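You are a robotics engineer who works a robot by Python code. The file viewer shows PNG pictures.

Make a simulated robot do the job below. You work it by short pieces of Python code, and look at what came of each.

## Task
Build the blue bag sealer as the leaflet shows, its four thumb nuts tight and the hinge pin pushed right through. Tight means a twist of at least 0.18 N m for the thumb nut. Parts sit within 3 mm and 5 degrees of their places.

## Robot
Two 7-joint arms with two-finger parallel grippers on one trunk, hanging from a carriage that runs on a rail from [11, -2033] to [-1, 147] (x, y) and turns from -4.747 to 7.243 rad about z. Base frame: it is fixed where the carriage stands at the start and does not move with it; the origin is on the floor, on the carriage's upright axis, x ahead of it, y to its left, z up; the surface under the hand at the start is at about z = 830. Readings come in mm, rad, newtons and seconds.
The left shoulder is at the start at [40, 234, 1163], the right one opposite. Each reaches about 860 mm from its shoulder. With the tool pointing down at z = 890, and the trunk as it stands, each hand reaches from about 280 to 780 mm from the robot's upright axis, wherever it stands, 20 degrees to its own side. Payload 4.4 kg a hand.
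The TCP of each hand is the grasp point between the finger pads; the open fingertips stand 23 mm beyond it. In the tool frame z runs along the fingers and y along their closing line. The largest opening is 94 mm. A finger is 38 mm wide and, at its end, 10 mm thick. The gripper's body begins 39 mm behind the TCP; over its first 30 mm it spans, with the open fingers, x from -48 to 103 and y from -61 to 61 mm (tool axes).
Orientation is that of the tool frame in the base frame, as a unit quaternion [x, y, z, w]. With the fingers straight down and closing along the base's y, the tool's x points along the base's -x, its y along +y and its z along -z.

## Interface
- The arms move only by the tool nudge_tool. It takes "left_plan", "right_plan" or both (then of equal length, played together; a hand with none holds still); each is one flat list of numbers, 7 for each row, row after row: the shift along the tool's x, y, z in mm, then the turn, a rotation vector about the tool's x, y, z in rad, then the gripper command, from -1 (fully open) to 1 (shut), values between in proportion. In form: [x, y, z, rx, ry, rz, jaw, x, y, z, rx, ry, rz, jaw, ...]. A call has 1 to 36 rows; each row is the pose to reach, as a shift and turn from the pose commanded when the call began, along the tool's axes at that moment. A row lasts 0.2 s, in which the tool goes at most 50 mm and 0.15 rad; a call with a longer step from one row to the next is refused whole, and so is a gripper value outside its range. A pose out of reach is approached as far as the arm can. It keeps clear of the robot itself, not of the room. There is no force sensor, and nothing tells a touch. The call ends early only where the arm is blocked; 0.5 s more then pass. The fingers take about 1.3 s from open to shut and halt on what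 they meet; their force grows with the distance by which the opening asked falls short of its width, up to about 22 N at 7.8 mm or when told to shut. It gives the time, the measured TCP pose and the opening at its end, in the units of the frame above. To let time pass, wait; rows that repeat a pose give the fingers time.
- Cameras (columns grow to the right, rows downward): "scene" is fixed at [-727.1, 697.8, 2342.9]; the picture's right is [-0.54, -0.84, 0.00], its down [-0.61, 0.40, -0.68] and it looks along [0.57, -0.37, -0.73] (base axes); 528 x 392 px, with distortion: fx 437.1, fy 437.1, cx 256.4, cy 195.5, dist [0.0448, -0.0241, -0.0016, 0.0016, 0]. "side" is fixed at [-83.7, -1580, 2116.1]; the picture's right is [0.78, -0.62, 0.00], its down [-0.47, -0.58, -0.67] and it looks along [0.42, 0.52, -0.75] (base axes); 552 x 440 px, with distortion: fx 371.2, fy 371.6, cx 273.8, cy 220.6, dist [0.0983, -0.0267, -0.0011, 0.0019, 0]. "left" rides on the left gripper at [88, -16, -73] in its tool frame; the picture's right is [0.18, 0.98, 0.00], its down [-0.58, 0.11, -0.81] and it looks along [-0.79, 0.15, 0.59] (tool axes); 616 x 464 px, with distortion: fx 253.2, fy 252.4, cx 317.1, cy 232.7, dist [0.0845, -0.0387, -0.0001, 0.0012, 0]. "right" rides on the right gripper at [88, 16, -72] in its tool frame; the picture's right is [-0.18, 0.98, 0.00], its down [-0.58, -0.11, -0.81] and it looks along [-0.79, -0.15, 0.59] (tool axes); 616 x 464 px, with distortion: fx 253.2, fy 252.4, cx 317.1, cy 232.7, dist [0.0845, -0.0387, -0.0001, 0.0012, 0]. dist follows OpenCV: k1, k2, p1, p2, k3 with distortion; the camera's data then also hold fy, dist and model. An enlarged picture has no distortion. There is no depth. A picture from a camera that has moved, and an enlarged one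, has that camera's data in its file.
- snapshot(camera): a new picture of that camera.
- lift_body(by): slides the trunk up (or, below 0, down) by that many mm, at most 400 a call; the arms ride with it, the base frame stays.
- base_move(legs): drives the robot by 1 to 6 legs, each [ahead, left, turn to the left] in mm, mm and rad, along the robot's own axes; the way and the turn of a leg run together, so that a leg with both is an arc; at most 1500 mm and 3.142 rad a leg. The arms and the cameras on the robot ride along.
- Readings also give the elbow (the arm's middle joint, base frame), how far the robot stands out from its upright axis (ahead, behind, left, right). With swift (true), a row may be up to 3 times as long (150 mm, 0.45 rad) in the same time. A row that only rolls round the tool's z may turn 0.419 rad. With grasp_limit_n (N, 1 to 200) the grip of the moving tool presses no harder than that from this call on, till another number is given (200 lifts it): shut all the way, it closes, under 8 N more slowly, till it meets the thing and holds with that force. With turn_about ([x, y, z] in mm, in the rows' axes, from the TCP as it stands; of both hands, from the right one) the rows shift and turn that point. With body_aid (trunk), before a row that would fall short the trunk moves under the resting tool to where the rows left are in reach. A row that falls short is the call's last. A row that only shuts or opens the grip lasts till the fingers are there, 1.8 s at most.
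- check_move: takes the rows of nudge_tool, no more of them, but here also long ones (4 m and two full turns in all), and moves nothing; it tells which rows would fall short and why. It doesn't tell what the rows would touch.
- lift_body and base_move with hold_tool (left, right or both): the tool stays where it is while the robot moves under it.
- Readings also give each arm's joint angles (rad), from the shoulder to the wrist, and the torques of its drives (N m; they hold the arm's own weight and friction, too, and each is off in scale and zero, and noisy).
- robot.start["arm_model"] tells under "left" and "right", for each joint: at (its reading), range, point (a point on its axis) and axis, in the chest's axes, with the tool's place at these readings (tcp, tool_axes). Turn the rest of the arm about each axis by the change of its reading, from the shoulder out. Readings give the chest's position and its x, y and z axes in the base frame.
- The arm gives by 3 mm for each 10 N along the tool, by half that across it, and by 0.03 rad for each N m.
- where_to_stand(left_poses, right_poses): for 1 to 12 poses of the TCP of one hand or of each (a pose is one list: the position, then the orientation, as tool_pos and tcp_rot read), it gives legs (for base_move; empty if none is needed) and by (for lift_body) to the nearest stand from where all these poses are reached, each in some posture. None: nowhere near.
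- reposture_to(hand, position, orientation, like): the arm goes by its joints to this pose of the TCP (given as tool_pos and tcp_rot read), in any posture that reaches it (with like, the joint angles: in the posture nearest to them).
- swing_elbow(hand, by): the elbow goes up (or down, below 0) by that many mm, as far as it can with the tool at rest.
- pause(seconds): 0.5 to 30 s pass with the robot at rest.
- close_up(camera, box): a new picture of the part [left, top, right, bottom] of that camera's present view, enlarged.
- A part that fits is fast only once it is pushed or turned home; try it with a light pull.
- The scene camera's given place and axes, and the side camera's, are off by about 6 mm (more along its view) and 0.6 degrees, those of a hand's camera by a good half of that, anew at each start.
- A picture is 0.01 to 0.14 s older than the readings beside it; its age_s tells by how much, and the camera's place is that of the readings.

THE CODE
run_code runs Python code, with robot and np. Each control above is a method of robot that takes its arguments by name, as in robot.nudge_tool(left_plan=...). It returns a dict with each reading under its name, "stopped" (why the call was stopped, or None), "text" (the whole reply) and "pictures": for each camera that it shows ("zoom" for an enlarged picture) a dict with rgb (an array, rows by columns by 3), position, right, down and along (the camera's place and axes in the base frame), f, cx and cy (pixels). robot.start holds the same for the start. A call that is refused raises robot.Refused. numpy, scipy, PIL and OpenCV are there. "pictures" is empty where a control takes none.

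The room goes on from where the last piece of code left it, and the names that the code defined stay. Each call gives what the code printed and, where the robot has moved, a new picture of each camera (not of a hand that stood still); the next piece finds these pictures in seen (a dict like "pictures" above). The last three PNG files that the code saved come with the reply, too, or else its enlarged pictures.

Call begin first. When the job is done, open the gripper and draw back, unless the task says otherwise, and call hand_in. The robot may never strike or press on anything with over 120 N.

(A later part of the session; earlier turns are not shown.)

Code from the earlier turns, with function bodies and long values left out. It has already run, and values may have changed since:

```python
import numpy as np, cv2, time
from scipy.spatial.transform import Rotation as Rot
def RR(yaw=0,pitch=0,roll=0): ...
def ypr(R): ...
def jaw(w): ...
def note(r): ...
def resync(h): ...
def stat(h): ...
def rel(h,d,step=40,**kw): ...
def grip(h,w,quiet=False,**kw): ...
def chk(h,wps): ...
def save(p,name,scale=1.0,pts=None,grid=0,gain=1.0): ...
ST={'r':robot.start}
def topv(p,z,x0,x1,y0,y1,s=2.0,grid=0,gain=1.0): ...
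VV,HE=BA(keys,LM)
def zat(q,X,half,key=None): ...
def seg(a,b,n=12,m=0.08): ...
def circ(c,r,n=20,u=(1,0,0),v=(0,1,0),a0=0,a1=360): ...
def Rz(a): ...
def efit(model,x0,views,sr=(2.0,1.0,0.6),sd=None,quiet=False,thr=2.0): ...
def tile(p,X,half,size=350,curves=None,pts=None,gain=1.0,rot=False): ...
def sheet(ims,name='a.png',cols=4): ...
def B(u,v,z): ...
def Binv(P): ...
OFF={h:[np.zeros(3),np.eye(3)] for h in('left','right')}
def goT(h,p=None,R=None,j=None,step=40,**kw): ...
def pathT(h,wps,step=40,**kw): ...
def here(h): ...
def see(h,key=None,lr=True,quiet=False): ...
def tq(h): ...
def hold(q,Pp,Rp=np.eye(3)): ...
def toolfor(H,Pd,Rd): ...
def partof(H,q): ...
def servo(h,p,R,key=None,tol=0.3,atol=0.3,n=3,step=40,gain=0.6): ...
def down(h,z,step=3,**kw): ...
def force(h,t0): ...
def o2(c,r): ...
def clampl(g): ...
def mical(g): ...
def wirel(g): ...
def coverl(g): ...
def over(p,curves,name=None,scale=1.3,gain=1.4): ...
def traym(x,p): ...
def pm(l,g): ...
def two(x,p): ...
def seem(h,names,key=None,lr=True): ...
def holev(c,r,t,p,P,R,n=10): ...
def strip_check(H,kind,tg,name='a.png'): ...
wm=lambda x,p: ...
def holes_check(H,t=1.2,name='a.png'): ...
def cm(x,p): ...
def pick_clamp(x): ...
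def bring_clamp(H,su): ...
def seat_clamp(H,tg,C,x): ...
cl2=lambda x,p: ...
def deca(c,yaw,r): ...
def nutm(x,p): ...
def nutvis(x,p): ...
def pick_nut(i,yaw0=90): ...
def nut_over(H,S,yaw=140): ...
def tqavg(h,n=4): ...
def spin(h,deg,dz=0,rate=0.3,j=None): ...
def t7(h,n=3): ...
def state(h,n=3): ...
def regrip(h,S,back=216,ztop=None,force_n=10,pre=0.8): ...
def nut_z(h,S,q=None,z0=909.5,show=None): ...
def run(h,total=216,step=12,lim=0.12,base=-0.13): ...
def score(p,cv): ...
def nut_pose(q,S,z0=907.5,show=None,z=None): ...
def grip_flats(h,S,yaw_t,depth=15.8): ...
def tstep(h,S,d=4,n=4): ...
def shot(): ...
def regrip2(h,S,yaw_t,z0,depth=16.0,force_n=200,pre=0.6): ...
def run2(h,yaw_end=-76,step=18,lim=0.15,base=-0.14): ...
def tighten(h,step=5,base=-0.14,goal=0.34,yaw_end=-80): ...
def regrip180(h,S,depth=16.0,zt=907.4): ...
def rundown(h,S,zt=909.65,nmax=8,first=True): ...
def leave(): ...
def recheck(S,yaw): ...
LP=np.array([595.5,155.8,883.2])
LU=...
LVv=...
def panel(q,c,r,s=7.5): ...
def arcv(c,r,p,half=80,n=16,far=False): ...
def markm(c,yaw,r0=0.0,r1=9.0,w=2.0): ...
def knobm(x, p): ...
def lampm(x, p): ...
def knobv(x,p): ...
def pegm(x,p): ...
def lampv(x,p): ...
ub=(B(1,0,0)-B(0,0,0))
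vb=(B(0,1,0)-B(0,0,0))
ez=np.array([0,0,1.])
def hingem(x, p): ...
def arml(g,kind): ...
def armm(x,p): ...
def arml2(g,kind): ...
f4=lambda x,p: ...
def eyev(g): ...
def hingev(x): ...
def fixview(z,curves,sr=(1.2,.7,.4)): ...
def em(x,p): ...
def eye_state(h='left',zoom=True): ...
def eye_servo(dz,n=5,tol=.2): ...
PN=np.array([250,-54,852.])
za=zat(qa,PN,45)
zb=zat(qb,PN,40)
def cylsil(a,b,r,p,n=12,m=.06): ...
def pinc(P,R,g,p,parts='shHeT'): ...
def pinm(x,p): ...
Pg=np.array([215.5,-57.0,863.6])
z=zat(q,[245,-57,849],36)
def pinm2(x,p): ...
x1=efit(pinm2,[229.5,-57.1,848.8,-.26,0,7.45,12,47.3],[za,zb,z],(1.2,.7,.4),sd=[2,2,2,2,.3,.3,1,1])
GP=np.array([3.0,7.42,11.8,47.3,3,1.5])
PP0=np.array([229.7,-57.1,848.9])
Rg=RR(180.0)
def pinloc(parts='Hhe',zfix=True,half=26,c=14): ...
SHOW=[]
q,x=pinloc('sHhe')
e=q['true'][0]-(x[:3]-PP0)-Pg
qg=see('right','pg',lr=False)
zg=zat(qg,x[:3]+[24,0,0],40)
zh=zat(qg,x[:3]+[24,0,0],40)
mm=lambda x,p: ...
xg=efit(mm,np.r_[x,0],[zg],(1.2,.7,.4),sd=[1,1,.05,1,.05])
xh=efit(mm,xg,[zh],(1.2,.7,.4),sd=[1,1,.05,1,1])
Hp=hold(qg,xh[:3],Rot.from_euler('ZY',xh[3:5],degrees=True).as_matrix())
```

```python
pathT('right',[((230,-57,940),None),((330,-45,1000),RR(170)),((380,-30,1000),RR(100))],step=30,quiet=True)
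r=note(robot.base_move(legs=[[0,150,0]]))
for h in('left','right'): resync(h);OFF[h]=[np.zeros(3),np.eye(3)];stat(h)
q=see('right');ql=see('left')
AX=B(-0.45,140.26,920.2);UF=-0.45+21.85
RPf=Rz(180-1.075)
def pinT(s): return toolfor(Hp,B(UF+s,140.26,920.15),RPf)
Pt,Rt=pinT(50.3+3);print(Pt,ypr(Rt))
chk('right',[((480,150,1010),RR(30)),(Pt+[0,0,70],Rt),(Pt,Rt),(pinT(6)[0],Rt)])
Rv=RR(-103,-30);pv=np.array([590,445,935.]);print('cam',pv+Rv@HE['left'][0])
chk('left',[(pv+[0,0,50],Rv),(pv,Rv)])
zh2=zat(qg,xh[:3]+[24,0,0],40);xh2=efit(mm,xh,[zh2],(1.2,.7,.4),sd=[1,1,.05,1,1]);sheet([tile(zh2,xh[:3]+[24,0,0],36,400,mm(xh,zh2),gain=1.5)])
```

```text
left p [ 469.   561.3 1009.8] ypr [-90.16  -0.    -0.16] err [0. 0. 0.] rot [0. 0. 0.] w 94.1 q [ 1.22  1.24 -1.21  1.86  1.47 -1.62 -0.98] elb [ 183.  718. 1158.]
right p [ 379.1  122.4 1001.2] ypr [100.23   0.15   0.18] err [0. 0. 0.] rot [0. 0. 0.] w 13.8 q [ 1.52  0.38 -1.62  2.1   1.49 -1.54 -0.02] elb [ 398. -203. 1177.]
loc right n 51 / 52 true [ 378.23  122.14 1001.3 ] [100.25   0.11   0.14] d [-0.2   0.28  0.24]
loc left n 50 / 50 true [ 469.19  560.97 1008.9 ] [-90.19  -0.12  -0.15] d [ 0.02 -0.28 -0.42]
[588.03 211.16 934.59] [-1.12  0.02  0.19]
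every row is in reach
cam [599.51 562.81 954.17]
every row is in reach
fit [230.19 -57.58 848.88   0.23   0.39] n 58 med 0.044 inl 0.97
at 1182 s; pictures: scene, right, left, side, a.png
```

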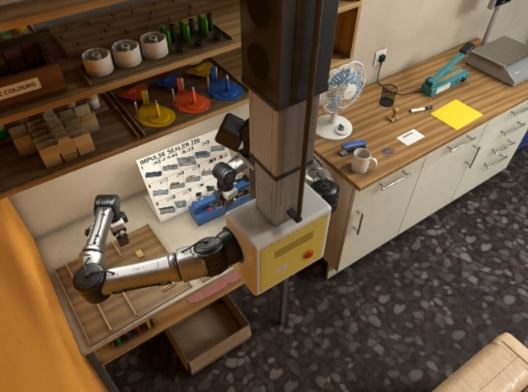

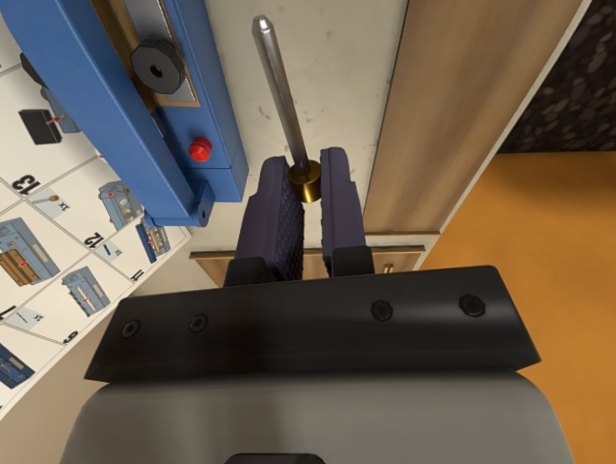

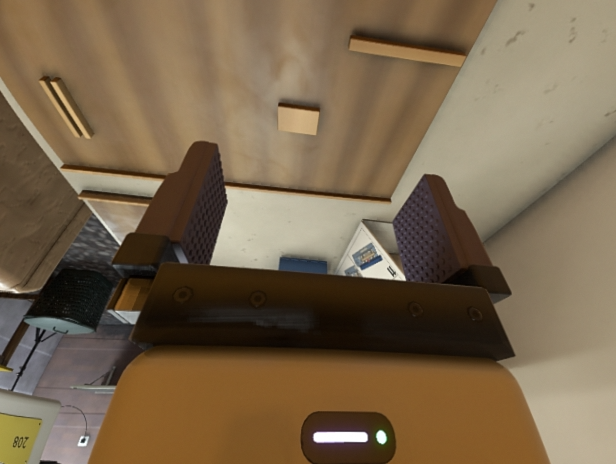

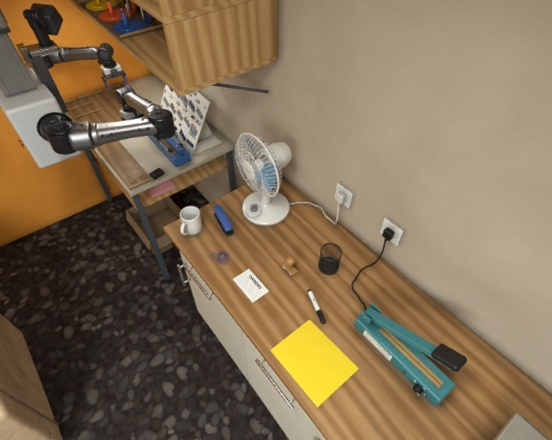

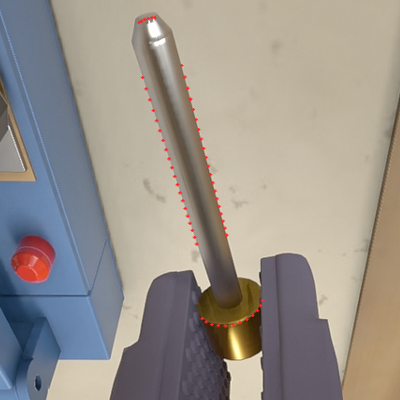

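```python
pathT('left',[((560,500,1000),Rv),(pv+[0,0,30],Rv),(pv,Rv,None,15)],step=30)
pathT('right',[((440,150,1010),RR(40)),((520,200,1010),Rt),(Pt+[0,0,65],Rt,None,25),(Pt+[0,0,30],Rt,None,10)],step=30)
q=see('right');ql=see('left')
P,R=partof(Hp,q);print(Binv(P))
zl=zat(ql,[560,212,935],62)
def farv(): 
    C=lambda u,r,a0=0,a1=360,n=14:circ(B(u,140.26,920.25),r,n,vb,ez,a0,a1)
    return [C(UF,3.6),C(UF,11.87,60,200)]
lf=[seg(LP+LU*(-55)+LVv*30,LP+LU*(-55)-LVv*130,20)]
sheet([tile(zl,[560,212,935],58,800,pinc(P,R,GP,zl,'ST')+farv()+lf,gain=1.4)])
```

```text
left p [590.6 445.  934.9] ypr [-103.2   -30.03    0.01] err [ 0.79 -0.33 -1.  ] rot [-0.15 -0.02 -0.22] w 94.1 q [ 1.13  0.81 -1.16  1.27  1.78 -1.47 -1.42] elb [ 297.  628. 1088.]
right p [588.  210.9 965.8] ypr [-0.92 -0.11  0.34] err [-0.91 -0.53  1.31] rot [ 0.19 -0.16  0.22] w 13.8 q [ 1.43  0.   -1.57  1.09  1.45 -1.5   1.11] elb [ 408.  -64. 1152.]
loc right n 80 / 83 true [588.31 211.22 964.64] [-1.04 -0.17  0.36] d [ 0.25  0.24 -0.49]
loc left n 15 / 17 true [589.7 445.3 935.5] [-103.17  -29.95    0.01] d [ 0.23  0.28 -0.44]
[ 75.02 140.34 950.17]
at 1189 s; pictures: scene, right, left, side, a.png
```

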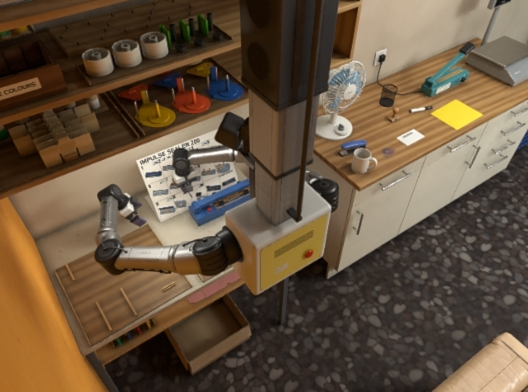

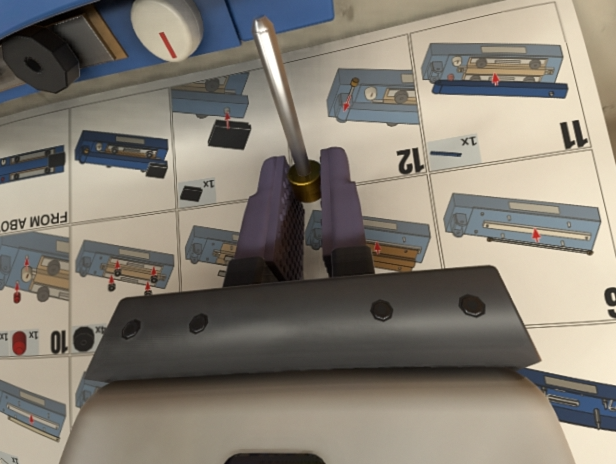

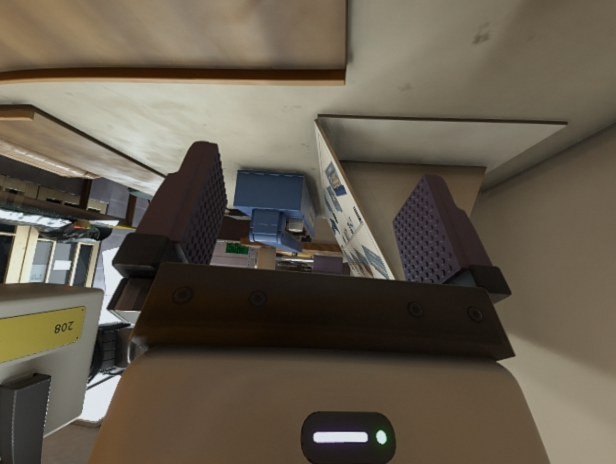

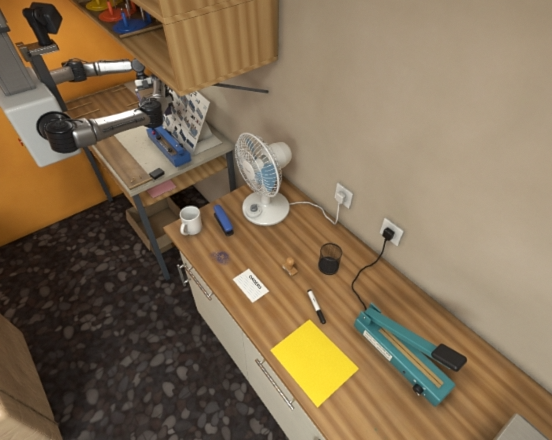

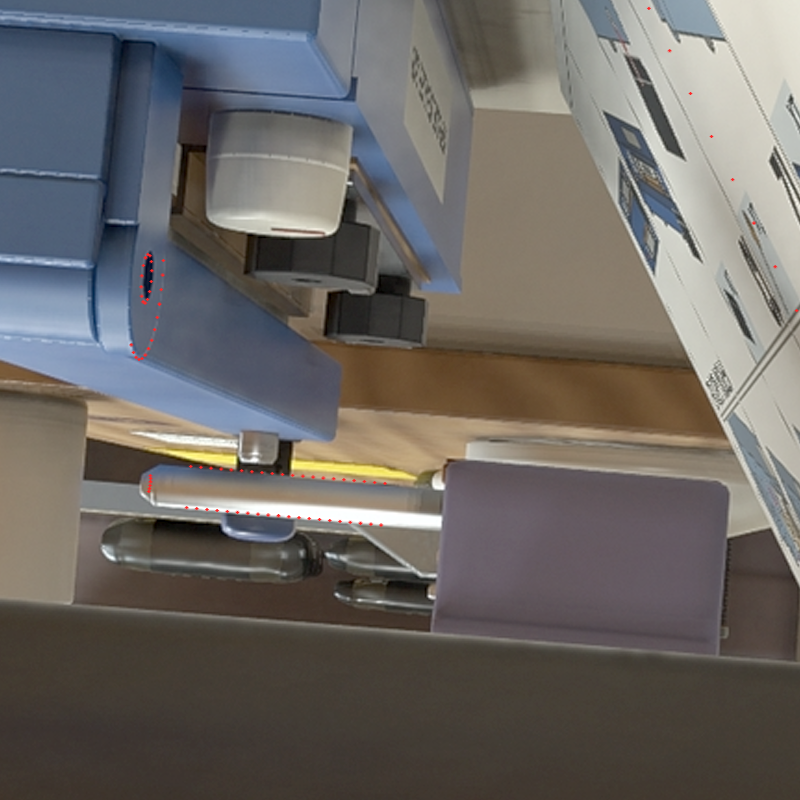

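```python
Pt,Rt=pinT(50.3+3.5)
q=servo('right',Pt+[0,0,14],Rt,n=2,step=5,tol=.5)
goT('right',Pt+[0,0,4],Rt,step=3,quiet=True)
q=servo('right',Pt,Rt,n=3,step=2,tol=.4)
ql=see('left')
P,R=partof(Hp,q);print('head',Binv(P),'tip',Binv(P+R[:,0]*50.3))
zl=zat(ql,[560,212,920],62);zl2=zat(ql,[530,212,920],20)
zr=zat(q,P+R[:,0]*44,24)
sheet([tile(zl,[562,212,920],58,560,pinc(P,R,GP,zl,'ST')+farv()+lf,gain=1.4),tile(zl2,[530,212,920],20,560,pinc(P,R,GP,zl,'ST')+farv(),gain=1.6),tile(zr,P+R[:,0]*44,24,560,pinc(P,R,GP,zr,'ST')+farv(),gain=1.4)])
```

```text
servo right n 78 err [-0.07  0.38 -0.47] [-0.24  0.17  0.08]
 servo right n 67 err [ 0.47 -0.36  0.74] [ 0.17 -0.11 -0.41]
 servo right n 68 err [-0.44  0.24  0.64] [ 0.19 -0.21  0.1 ]
 servo right n 68 err [ 0.39 -0.35 -0.67] [ 0.17 -0.12  0.08]
loc left n 14 / 17 true [589.71 445.4  935.54] [-103.17  -29.95    0.01] d [ 0.23  0.32 -0.4 ]
head [ 75.62 139.94 919.45] tip [ 25.32 139.87 919.35]
at 1194 s; pictures: scene, right, side, a.png
```

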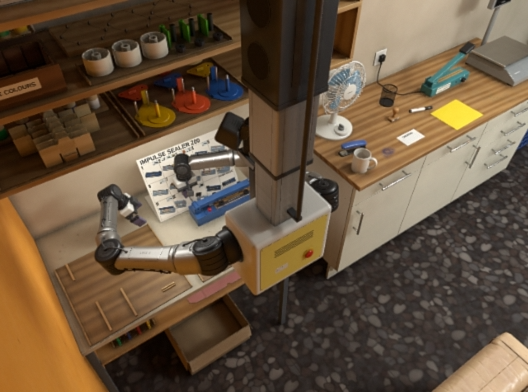

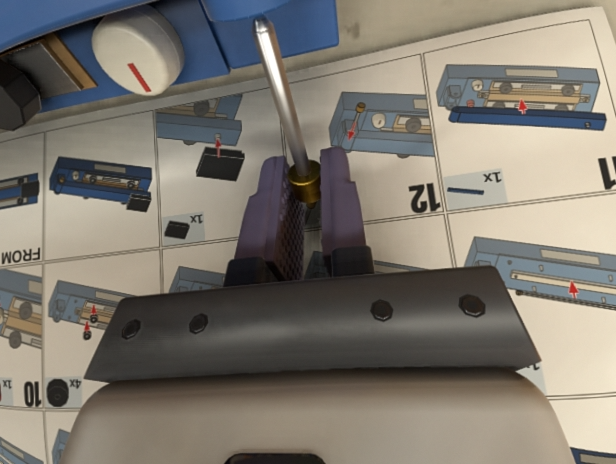

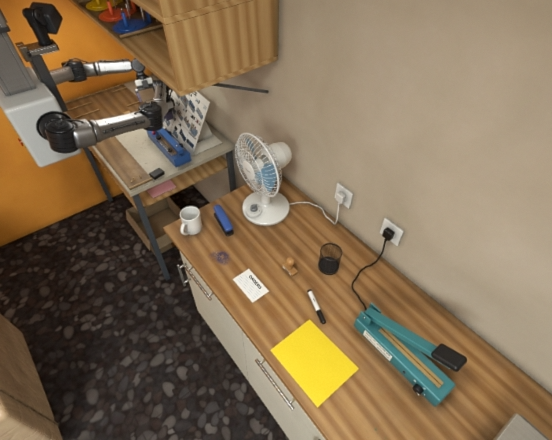

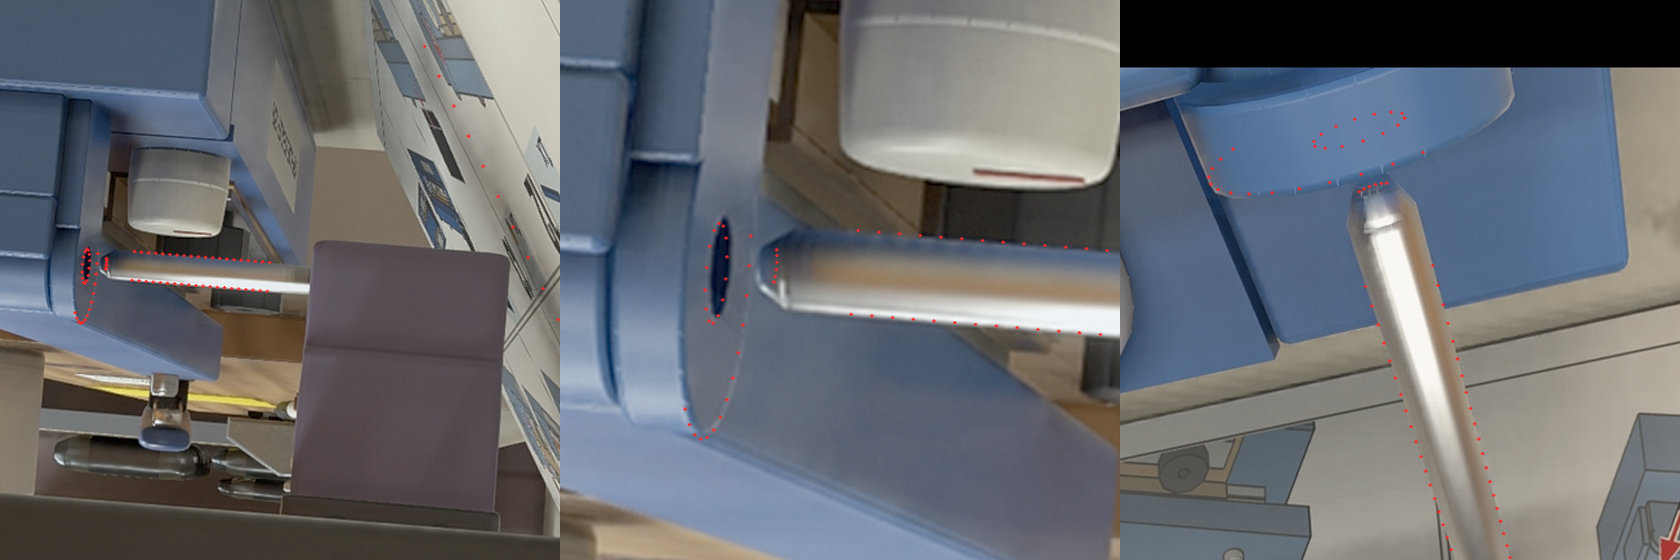

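```python
t0=tq('right')
def feed(ds,gain=.5,zt=919.95,show=False):
    q=see('right',lr=False,quiet=True);P,R=partof(Hp,q);b=Binv(P)
    rel('right',-ub*ds+gain*(vb*(140.26-b[1])+ez*(zt-b[2])),step=1.5,quiet=True)
    q=see('right',lr=False,quiet=True);P,R=partof(Hp,q);b=Binv(P);tip=Binv(P+R[:,0]*51)
    lag=(here('right')[0]-q['true'][0])
    print('head gap %.2f v %.2f z %.2f | tip u %.1f v %.2f z %.2f'%(b[0]-UF,b[1],b[2],*tip),'lag',lag,'F',force('right',t0),'w',ST['r']['right_width'])
    if show:
        ql=see('left',lr=False,quiet=True);z=zat(ql,[525,212,920],34);SHOW.append(tile(z,[525,212,920],32,420,pinc(P,R,GP,z,'S')+farv(),gain=1.5))
    return lag
SHOW=[]
for i,ds in enumerate([2.5,2.5,2.5,3,3,3]):
    lag=feed(ds,show=i%2==1)
    if lag@ub<-2.5: break
sheet(SHOW)
```

```text
head gap 51.56 v 139.98 z 920.17 | tip u 22.0 v 139.95 z 920.02 lag [ 0.19  0.12 -0.49] F [ 0.68 -1.93  0.62] w 13.8
head gap 48.71 v 140.12 z 919.94 | tip u 19.1 v 140.02 z 919.81 lag [ 0.53  0.1  -0.36] F [ 0.45 -1.1  -0.92] w 13.8
head gap 46.36 v 140.15 z 919.62 | tip u 16.8 v 140.07 z 919.46 lag [ 0.38  0.15 -0.05] F [-0.01 -0.93 -0.85] w 13.8
head gap 43.20 v 140.82 z 920.00 | tip u 13.6 v 140.73 z 919.76 lag [ 0.55 -0.48 -0.28] F [ 0.71 -1.03 -1.12] w 13.8
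head gap 40.25 v 140.38 z 919.83 | tip u 10.7 v 140.31 z 919.65 lag [ 0.49 -0.31 -0.11] F [-0.11 -1.5  -1.75] w 13.8
head gap 37.61 v 140.37 z 919.61 | tip u 8.0 v 140.30 z 919.50 lag [ 0.11 -0.35  0.18] F [-0.1  -0.55 -1.2 ] w 13.8
at 1198 s; pictures: scene, right, side, a.png
```

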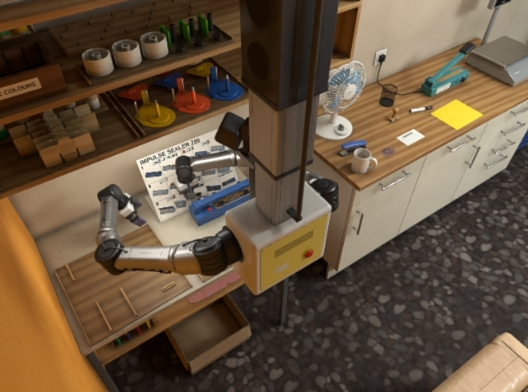

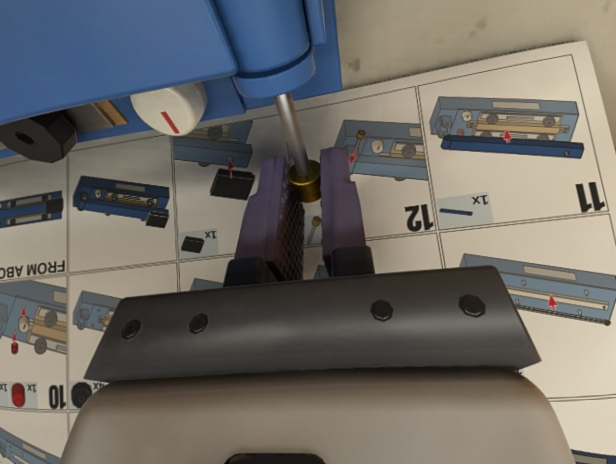

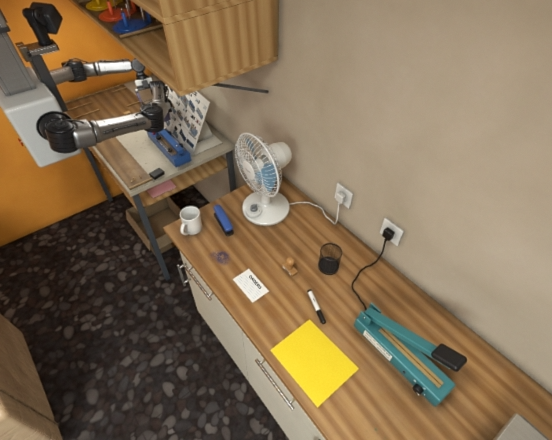

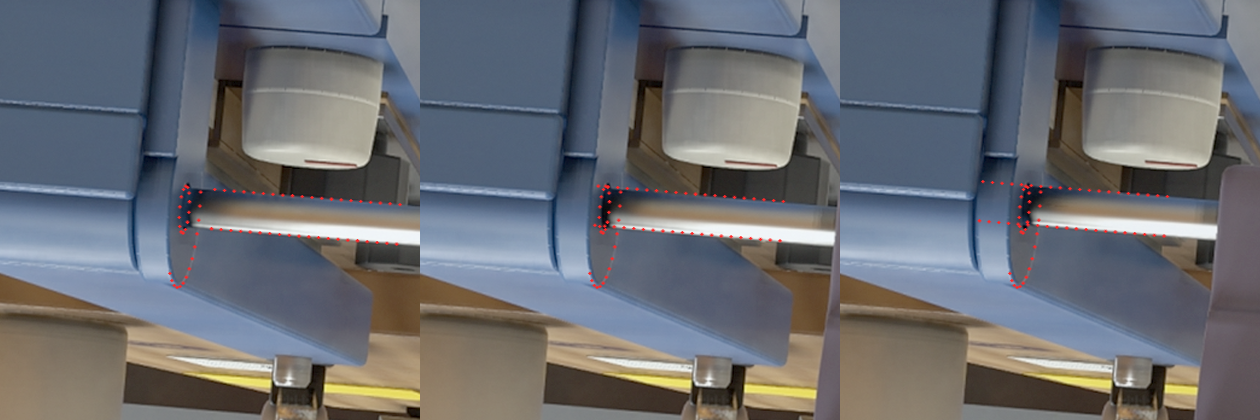

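```python
SHOW=[]
for i,ds in enumerate([4,4,4,4,4,3,2.5,2.5,2]):
    lag=feed(ds,show=i in(3,6,8))
    if lag@ub<-2.0: break
ql=see('left',lr=False,quiet=True);z=zat(ql,[505,212,920],44);SHOW.append(tile(z,[505,212,920],42,420,farv(),gain=1.5))
sheet(SHOW)
```

```text
head gap 33.61 v 140.40 z 920.07 | tip u 4.0 v 140.38 z 919.90 lag [ 0.13 -0.43 -0.12] F [ 0.02 -0.82  1.32] w 13.8
head gap 29.18 v 140.10 z 919.78 | tip u -0.4 v 140.02 z 919.62 lag [ 0.56 -0.22  0.11] F [-0.37 -1.12  0.03] w 13.8
head gap 25.07 v 140.36 z 919.85 | tip u -4.5 v 140.31 z 919.65 lag [ 0.67 -0.39  0.12] F [-0.79 -1.26  1.06] w 13.8
head gap 21.01 v 140.26 z 919.63 | tip u -8.6 v 140.17 z 919.45 lag [ 0.73 -0.36  0.4 ] F [ 0.37 -1.29 -2.52] w 13.8
head gap 17.00 v 139.80 z 920.19 | tip u -12.6 v 139.79 z 919.98 lag [ 0.76  0.12 -0.01] F [-0.65 -2.16  1.93] w 13.8
head gap 14.47 v 139.92 z 919.80 | tip u -15.1 v 139.86 z 919.64 lag [0.28 0.22 0.27] F [-1.4  -1.59  0.7 ] w 13.8
head gap 12.28 v 140.12 z 919.91 | tip u -17.3 v 140.06 z 919.71 lag [-0.02  0.2   0.22] F [-0.79 -2.07  0.18] w 13.8
head gap 8.97 v 140.33 z 920.05 | tip u -20.6 v 140.27 z 919.90 lag [0.76 0.04 0.12] F [-0.4  -1.15  0.93] w 13.8
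head gap 7.00 v 140.15 z 919.96 | tip u -22.6 v 140.11 z 919.77 lag [0.75 0.2  0.14] F [-0.29 -1.34  0.94] w 13.8
at 1206 s; pictures: scene, right, side, a.png
```

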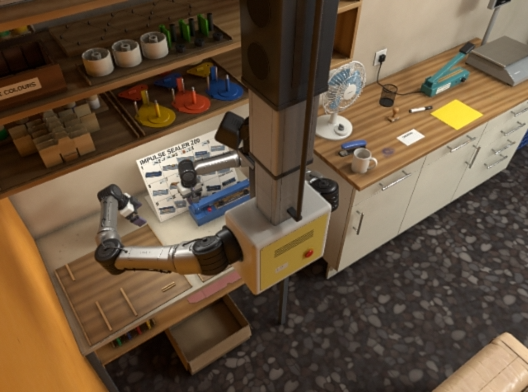

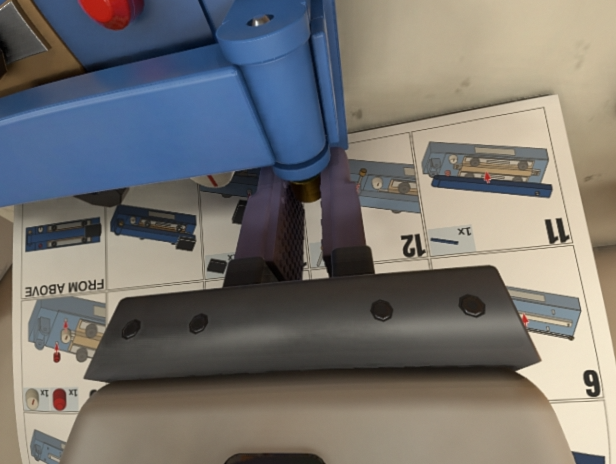

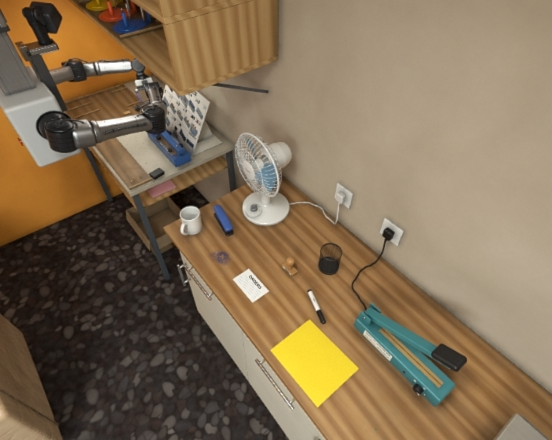

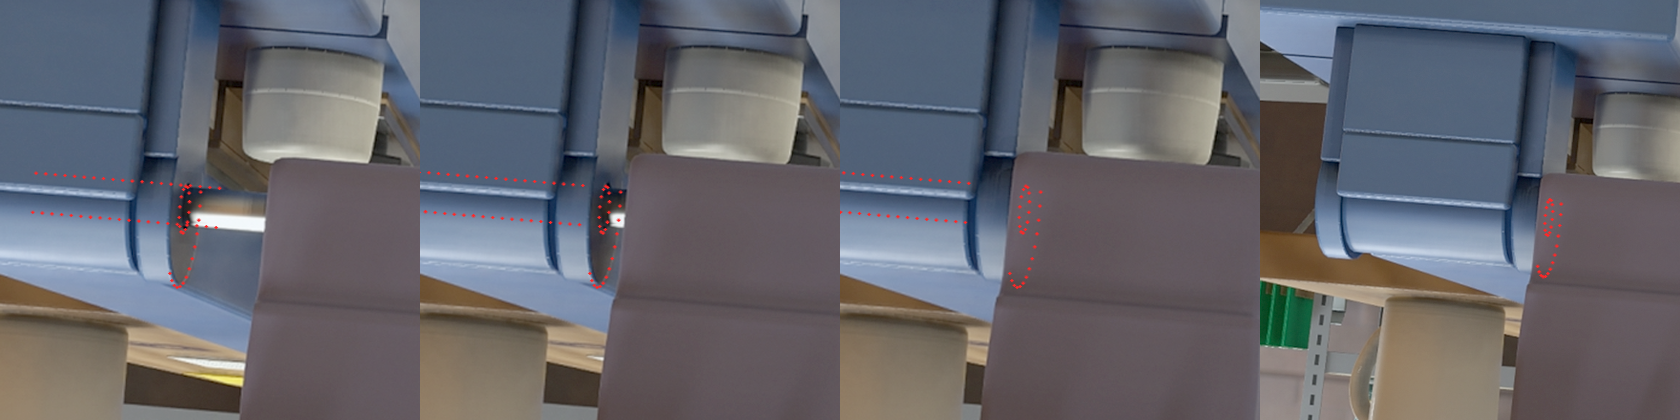

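```python
SHOW=[]
grip('right',24,quiet=True)
rel('right',ub*22+[0,0,-1],step=4,quiet=True)
q=see('right');print('finger edge gap',Binv(q['true'][0])[0]-19-UF,q['true'][0])
def side():
    ql=see('left',lr=False,quiet=True);z=zat(ql,[520,212,920],50);SHOW.append(tile(z,[520,212,920],46,450,farv(),gain=1.5))
side()
grip('right',None,quiet=True,grasp_limit_n=200)
t0=tq('right')
def push(ds):
    rel('right',-ub*ds,step=1.5,quiet=True);q=see('right',lr=False,quiet=True);b=Binv(q['true'][0])
    lag=here('right')[0]-q['true'][0];print('edge gap %.2f v %.2f z %.2f'%(b[0]-19-UF,b[1],b[2]),'lag',lag,'F',force('right',t0));return lag@ub
for ds in(4,2,2,2):
    if push(ds)<-2: break
side();sheet(SHOW)
```

```text
loc right n 78 / 82 true [563.84 211.95 934.19] [-1.03 -0.13  0.41] d [ 0.45 -0.29 -0.52]
finger edge gap 23.691360793163856 [563.84 211.95 934.19]
edge gap 19.51 v 140.16 z 934.04 lag [0.18 0.09 0.14] F [ 0.88  0.17 -2.11]
edge gap 17.98 v 140.47 z 934.05 lag [-0.29 -0.21  0.14] F [ 0.07  0.61 -1.78]
edge gap 15.71 v 139.88 z 934.13 lag [-0.01  0.37  0.05] F [-0.56 -0.19 -0.82]
edge gap 13.54 v 139.77 z 934.06 lag [0.16 0.47 0.12] F [ 0.73 -0.5  -1.28]
at 1213 s; pictures: scene, right, side, a.png
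```

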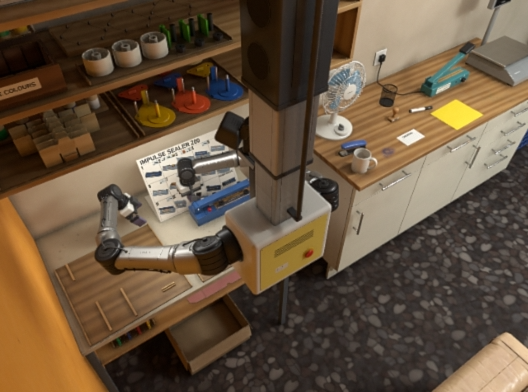

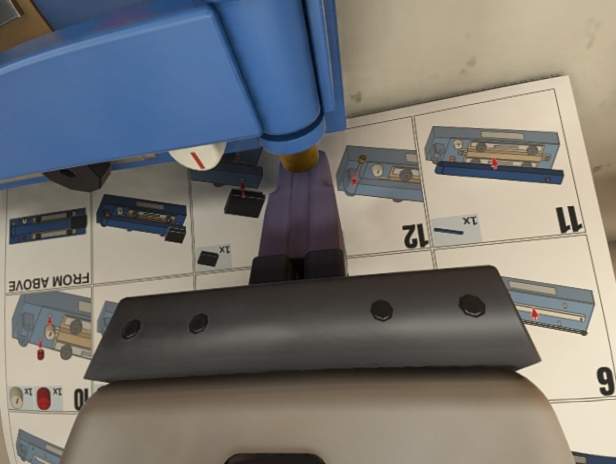

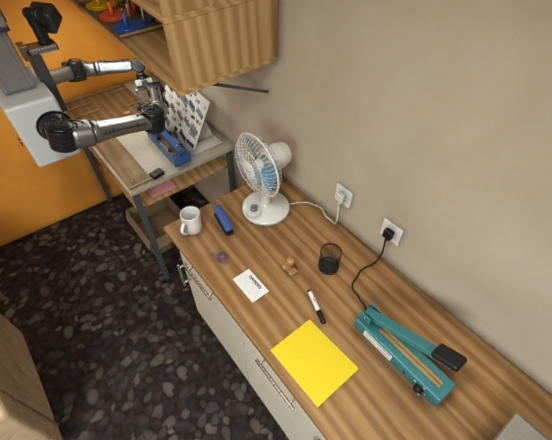

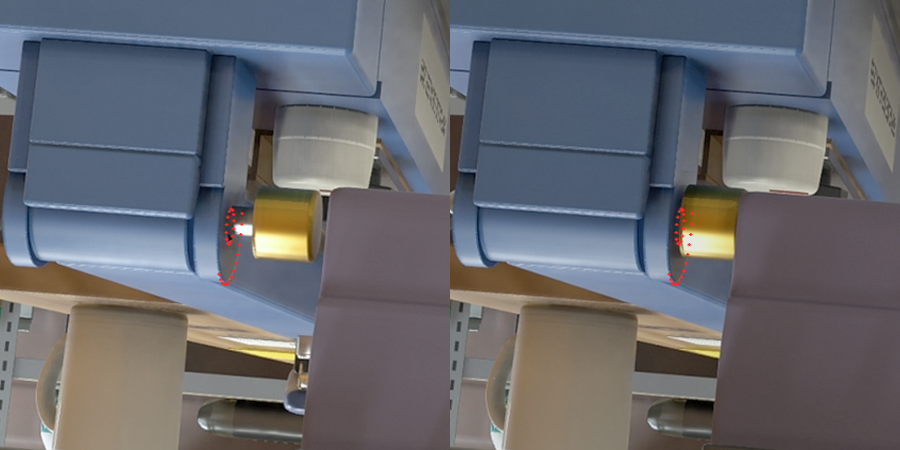

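```python
SHOW=[]
def hinge_u():
    ql=see('left',lr=False,quiet=True);z=zat(ql,[515,212,915],40)
    m=lambda x,p:[seg(B(x[0]+16.5,156,890),B(x[0]+16.5,156,906),10),circ(B(x[0]+17.3,140.26,920.25),11.87,8,vb,ez,40,100),circ(B(x[0]+UF,140.26,920.25),11.87,8,vb,ez,70,120)]
    x=efit(m,[0],[z],(1.2,.7,.4),sd=[2],quiet=True);SHOW.append(tile(z,[525,212,918],24,400,farv(),gain=1.5));return x[0]
u0=hinge_u();print(u0)
for k in range(4):
    lag=push(1.0);u=hinge_u();print('  base shift %.2f'%(u-u0))
    if lag<-1.6 or u-u0<-.4: break
sheet(SHOW)
```

```text
0.07608963326119644
edge gap 12.79 v 140.21 z 934.03 lag [-0.1   0.04  0.16] F [ 0.07  0.6  -1.68]
  base shift 0.00
edge gap 12.36 v 140.14 z 934.27 lag [-0.67  0.13 -0.08] F [-2.06 -0.2  -0.82]
  base shift -0.06
edge gap 12.31 v 140.18 z 934.32 lag [-1.62  0.1  -0.13] F [-4.91 -0.05  0.66]
  base shift 0.03
at 1215 s; pictures: scene, side, a.png
```

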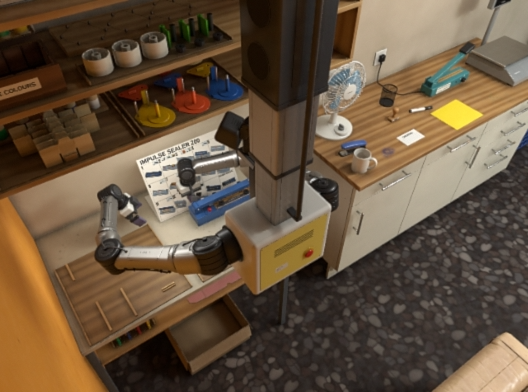

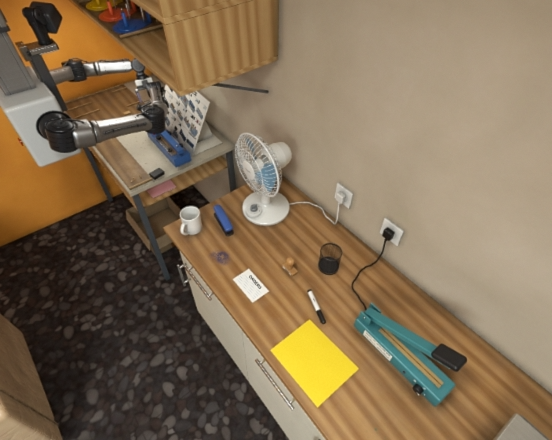

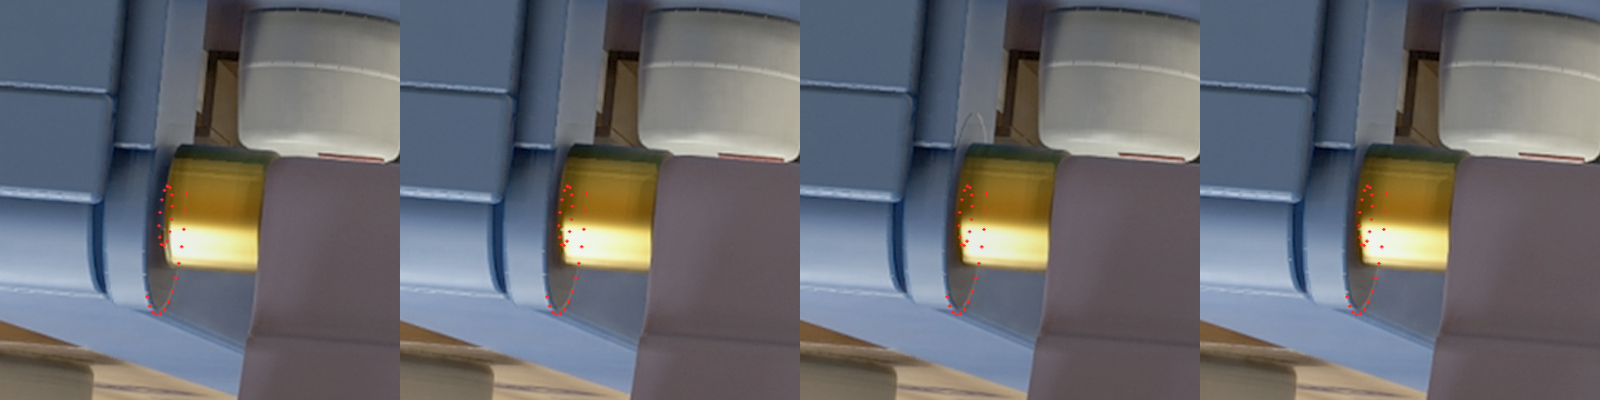

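```python
SHOW=[]
for k in range(3):
    lag=push(.8);u=hinge_u();print('  base shift %.2f'%(u-u0))
    if u-u0<-.3: break
rel('right',ub*10,step=2,quiet=True)
down('right',1000,step=12,quiet=True)
goT('right',(530,195,1000),RR(30),jaw(94),quiet=True)
goT('right',(521,215,985),RR(75),quiet=True)
q=see('right');print('cam',Binv(q['position']));z=zat(q,AX,42)
pe=pinc(B(UF,140.26,919.9),RPf,GP,z,'hHeT')
sheet([tile(z,AX,42,800,pe+farv(),gain=1.4)])
```

```text
edge gap 12.21 v 140.18 z 934.37 lag [-2.31  0.12 -0.18] F [-4.78  0.24  0.81]
  base shift -0.01
edge gap 12.24 v 140.00 z 934.49 lag [-3.14  0.3  -0.3 ] F [-7.53 -0.77  0.82]
  base shift 0.36
edge gap 12.20 v 140.02 z 934.42 lag [-3.91  0.3  -0.24] F [-7.3  -0.95 -0.06]
  base shift 0.25
loc right n 63 / 64 true [520.44 215.49 985.68] [75.09  0.14  0.01] d [-0.29  1.38  0.31]
cam [ -17.05   66.82 1055.1 ]
at 1222 s; pictures: scene, right, side, a.png
```

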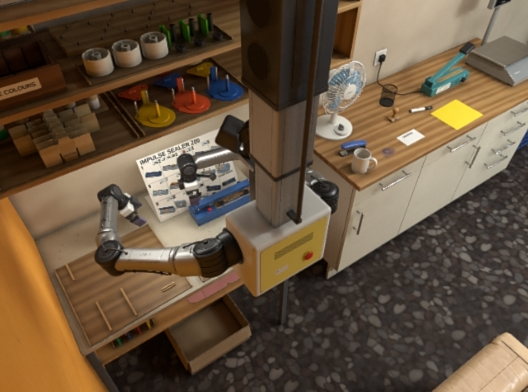

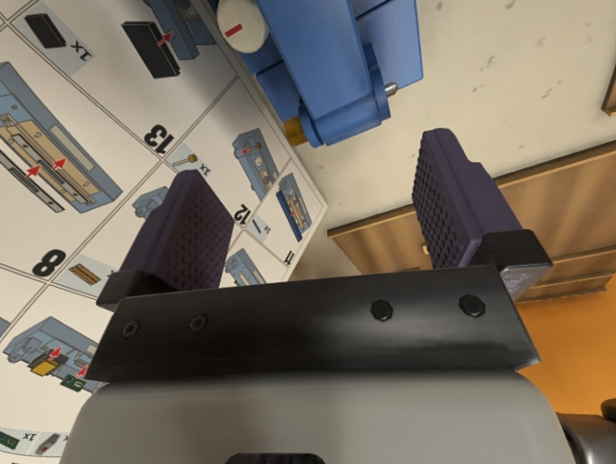

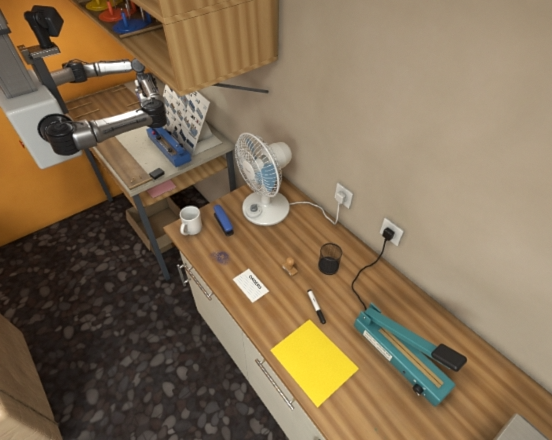

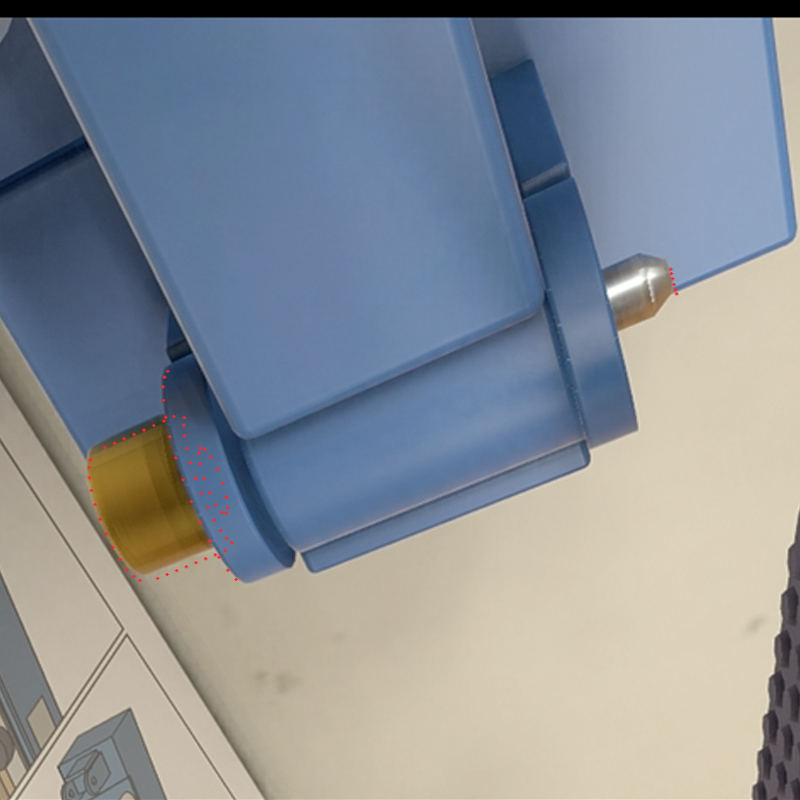

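```python
Rv2=RR(89);cam=B(UF+.5,60,1050);goT('right',cam-Rv2@HE['right'][0],Rv2,quiet=True)
q=see('right');print('cam',Binv(q['position']));z=zat(q,B(UF,140.26,920),18)
save(tile(z,B(UF,140.26,920),16,500,gain=1.5),'a.png')
goT('left',(540,520,1000),RR(-90),quiet=True)
PD=np.array([350,-70,845.])
goT('right',(420,30,1000),RR(89),quiet=True)
goT('right',(360,-65,945),RR(85),quiet=True);qa=see('right','pd1');za=zat(qa,PD,55)
goT('right',(350,-65,945),RR(170),quiet=True);qb=see('right','pd2');zb=zat(qb,PD,55)
goT('right',(375,-60,935),RR(0,-10),quiet=True);qc=see('right','pd3');zc=zat(qc,PD,55)
sheet([tile(z,PD,55,460,gain=1.8) for z in(za,zb,zc)],'b.png')
save(np.hstack([topv(q,848,290,420,-140,0,3.3,grid=20,gain=1.6) for q in(qa,qb,qc)]),'c.png')
```

```text
loc right n 59 / 60 true [540.39 215.49 980.25] [88.6   0.14  0.2 ] d [-0.02  1.23  0.55]
cam [  21.96   60.5  1049.75]
loc right n 38 / 38 true [359.98 -66.14 945.14] [85.41 -0.15 -0.27] d [-0.65  0.48  0.03]
loc right n 29 / 29 true [349.77 -64.23 943.97] [169.72  -0.14   0.13] d [-0.11  0.35  0.24]
loc right n 10 / 10 true [375.91 -60.9  935.09] [  0.07 -10.04   0.07] d [1.   0.51 0.4 ]
at 1236 s; pictures: scene, right, left, side, a.png, b.png, c.png
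```

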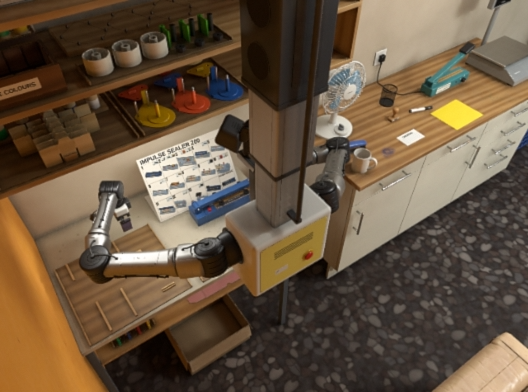

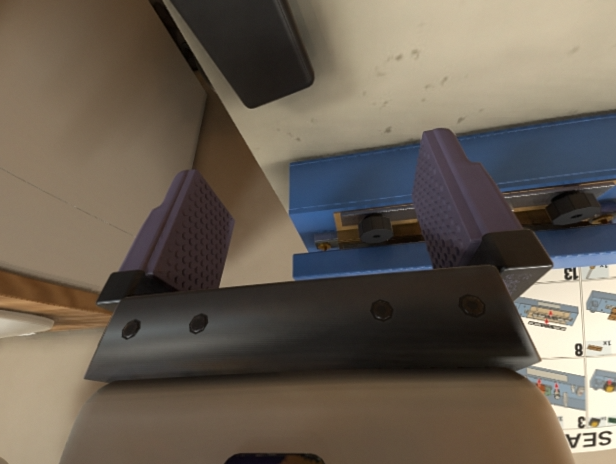

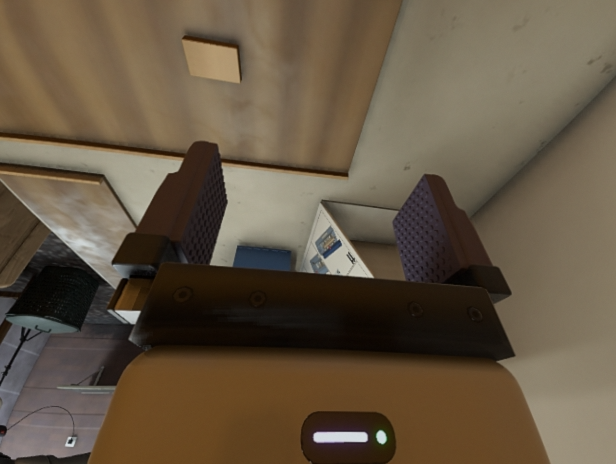

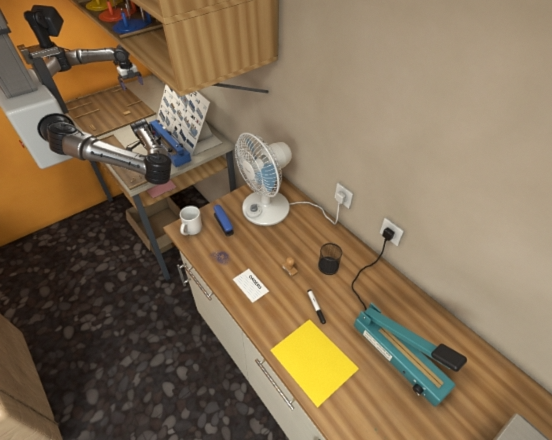

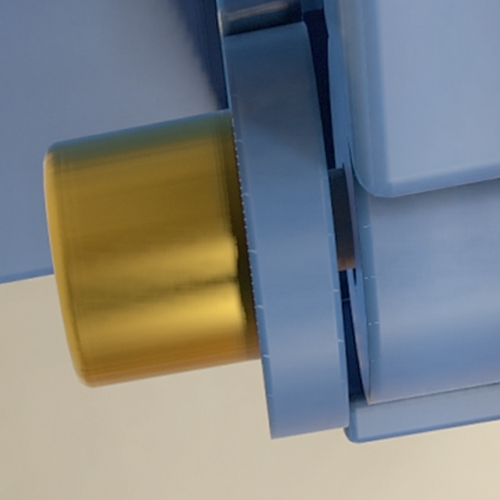

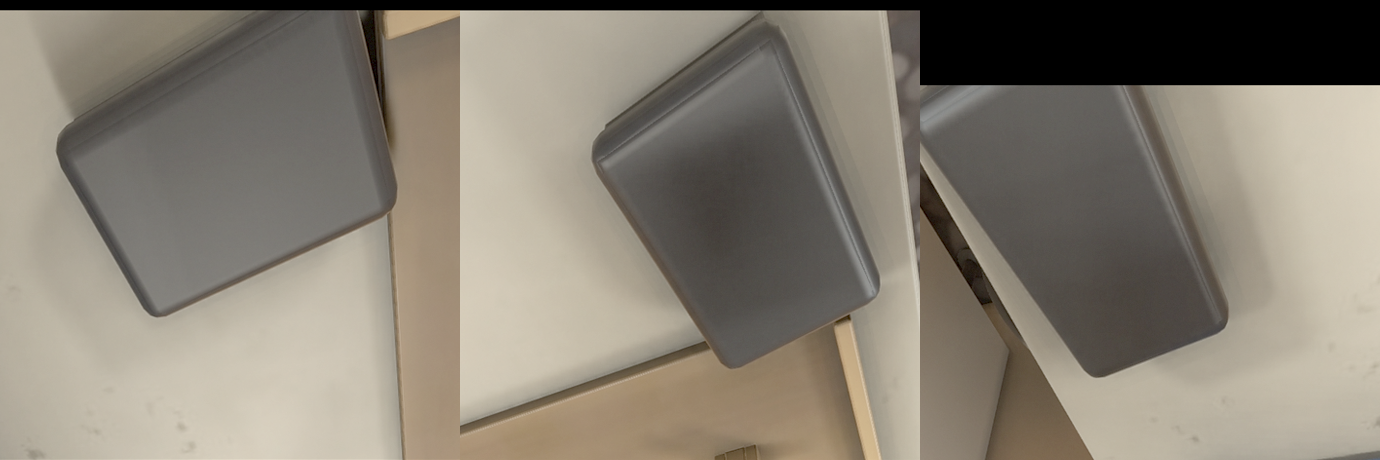

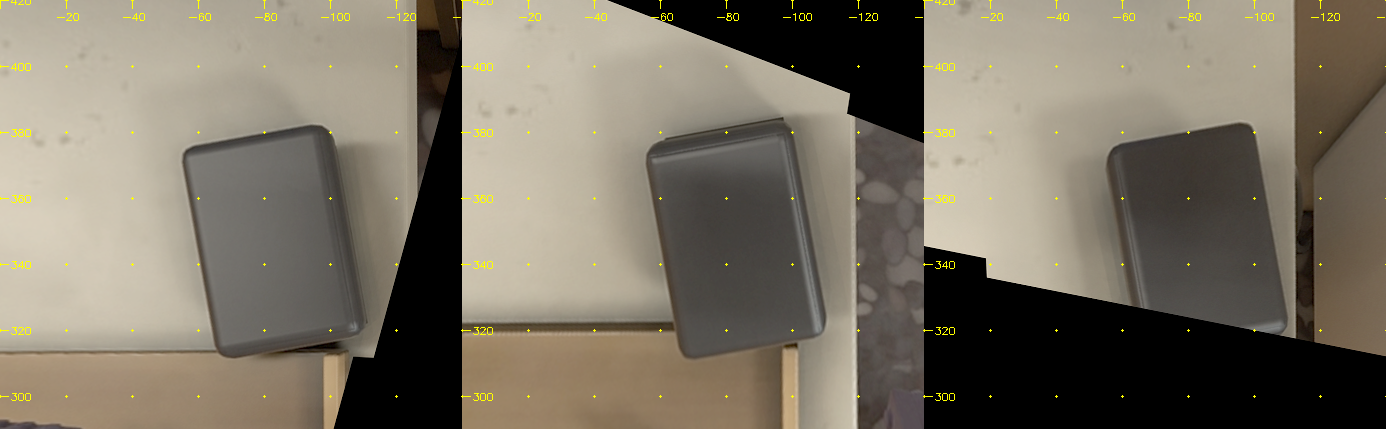

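```python
def padm(x,p,r=2.2):
    "silhouette of a rounded slab: cx,cy,ztop,yaw,a,b,th"
    c=np.array([x[0],x[1],0]);R=Rz(x[3]);out=[]
    for n_,h_,l_ in(((1,0,0),x[4]/2,x[5]),((-1,0,0),x[4]/2,x[5]),((0,1,0),x[5]/2,x[4]),((0,-1,0),x[5]/2,x[4])):
        n=R@np.array(n_,float);t=np.cross(ez,n);near=(p['position']-c-n*h_)@n>0
        zc=(x[2]-x[6]+r) if near else x[2]-r
        m=c+n*(h_-r)+ez*zc;a,b=m-t*(l_/2-5),m+t*(l_/2-5)
        S=cylsil(a,b,r,p,10);out.append(max(S,key=lambda s:(s[0].mean(0)-m)@n))
    return out
xd=efit(padm,[347,-82,851,9,64,44,12],[za,zb,zc],(3,2,1.2,.7,.5),sd=[3,3,3,3,3,3,3])
sheet([tile(z,PD+[0,-12,0],50,460,padm(xd,z),gain=1.8) for z in(za,zb,zc)],'b.png')
PGA=B(-.45,140.26-275,939.3);print(PGA)
goT('right',(400,-55,990),RR(0,0),quiet=True)
goT('right',(490,-60,990),RR(0),quiet=True);q1=see('right');z1=zat(q1,PGA,24)
goT('right',(494,-55,990),RR(88),quiet=True);q2=see('right');z2=zat(q2,PGA,24)
def pegtop(x,p): return [circ(x[:3],x[3],16)]+cylsil(np.array(x[:3])-[0,0,x[5]-.5],np.array(x[:3])-[0,0,1.8],x[4],p,6)+[arcv(np.array(x[:3])-[0,0,x[5]],x[4],p,60,10)]
xg_=efit(pegtop,list(PGA)+[3.7,5,8.3],[z1,z2],(2.5,1.5,.8,.5),sd=[2,2,2,.5,.5,1])
sheet([tile(z,PGA,22,460,pegtop(xg_,z),gain=1.5) for z in(z1,z2)],'c.png');print(Binv(xg_[:3]))
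```

```text
fit [347.09 -82.8  849.69  10.12  66.36  45.57   8.43] n 103 med 0.049 inl 0.79
[494.15 -61.78 939.3 ]
loc right n 31 / 31 true [488.57 -59.83 989.38] [ 0.03  0.23 -0.01] d [-0.29 -0.67 -0.17]
loc right n 60 / 60 true [495.14 -54.85 991.31] [88.16 -0.08 -0.02] d [-0.05  0.13 -0.18]
fit [494.29 -62.07 937.94   3.98   4.68   8.19] n 65 med 0.104 inl 0.8
[  -0.31 -135.03  937.94]
at 1241 s; pictures: scene, right, side, b.png, c.png
```

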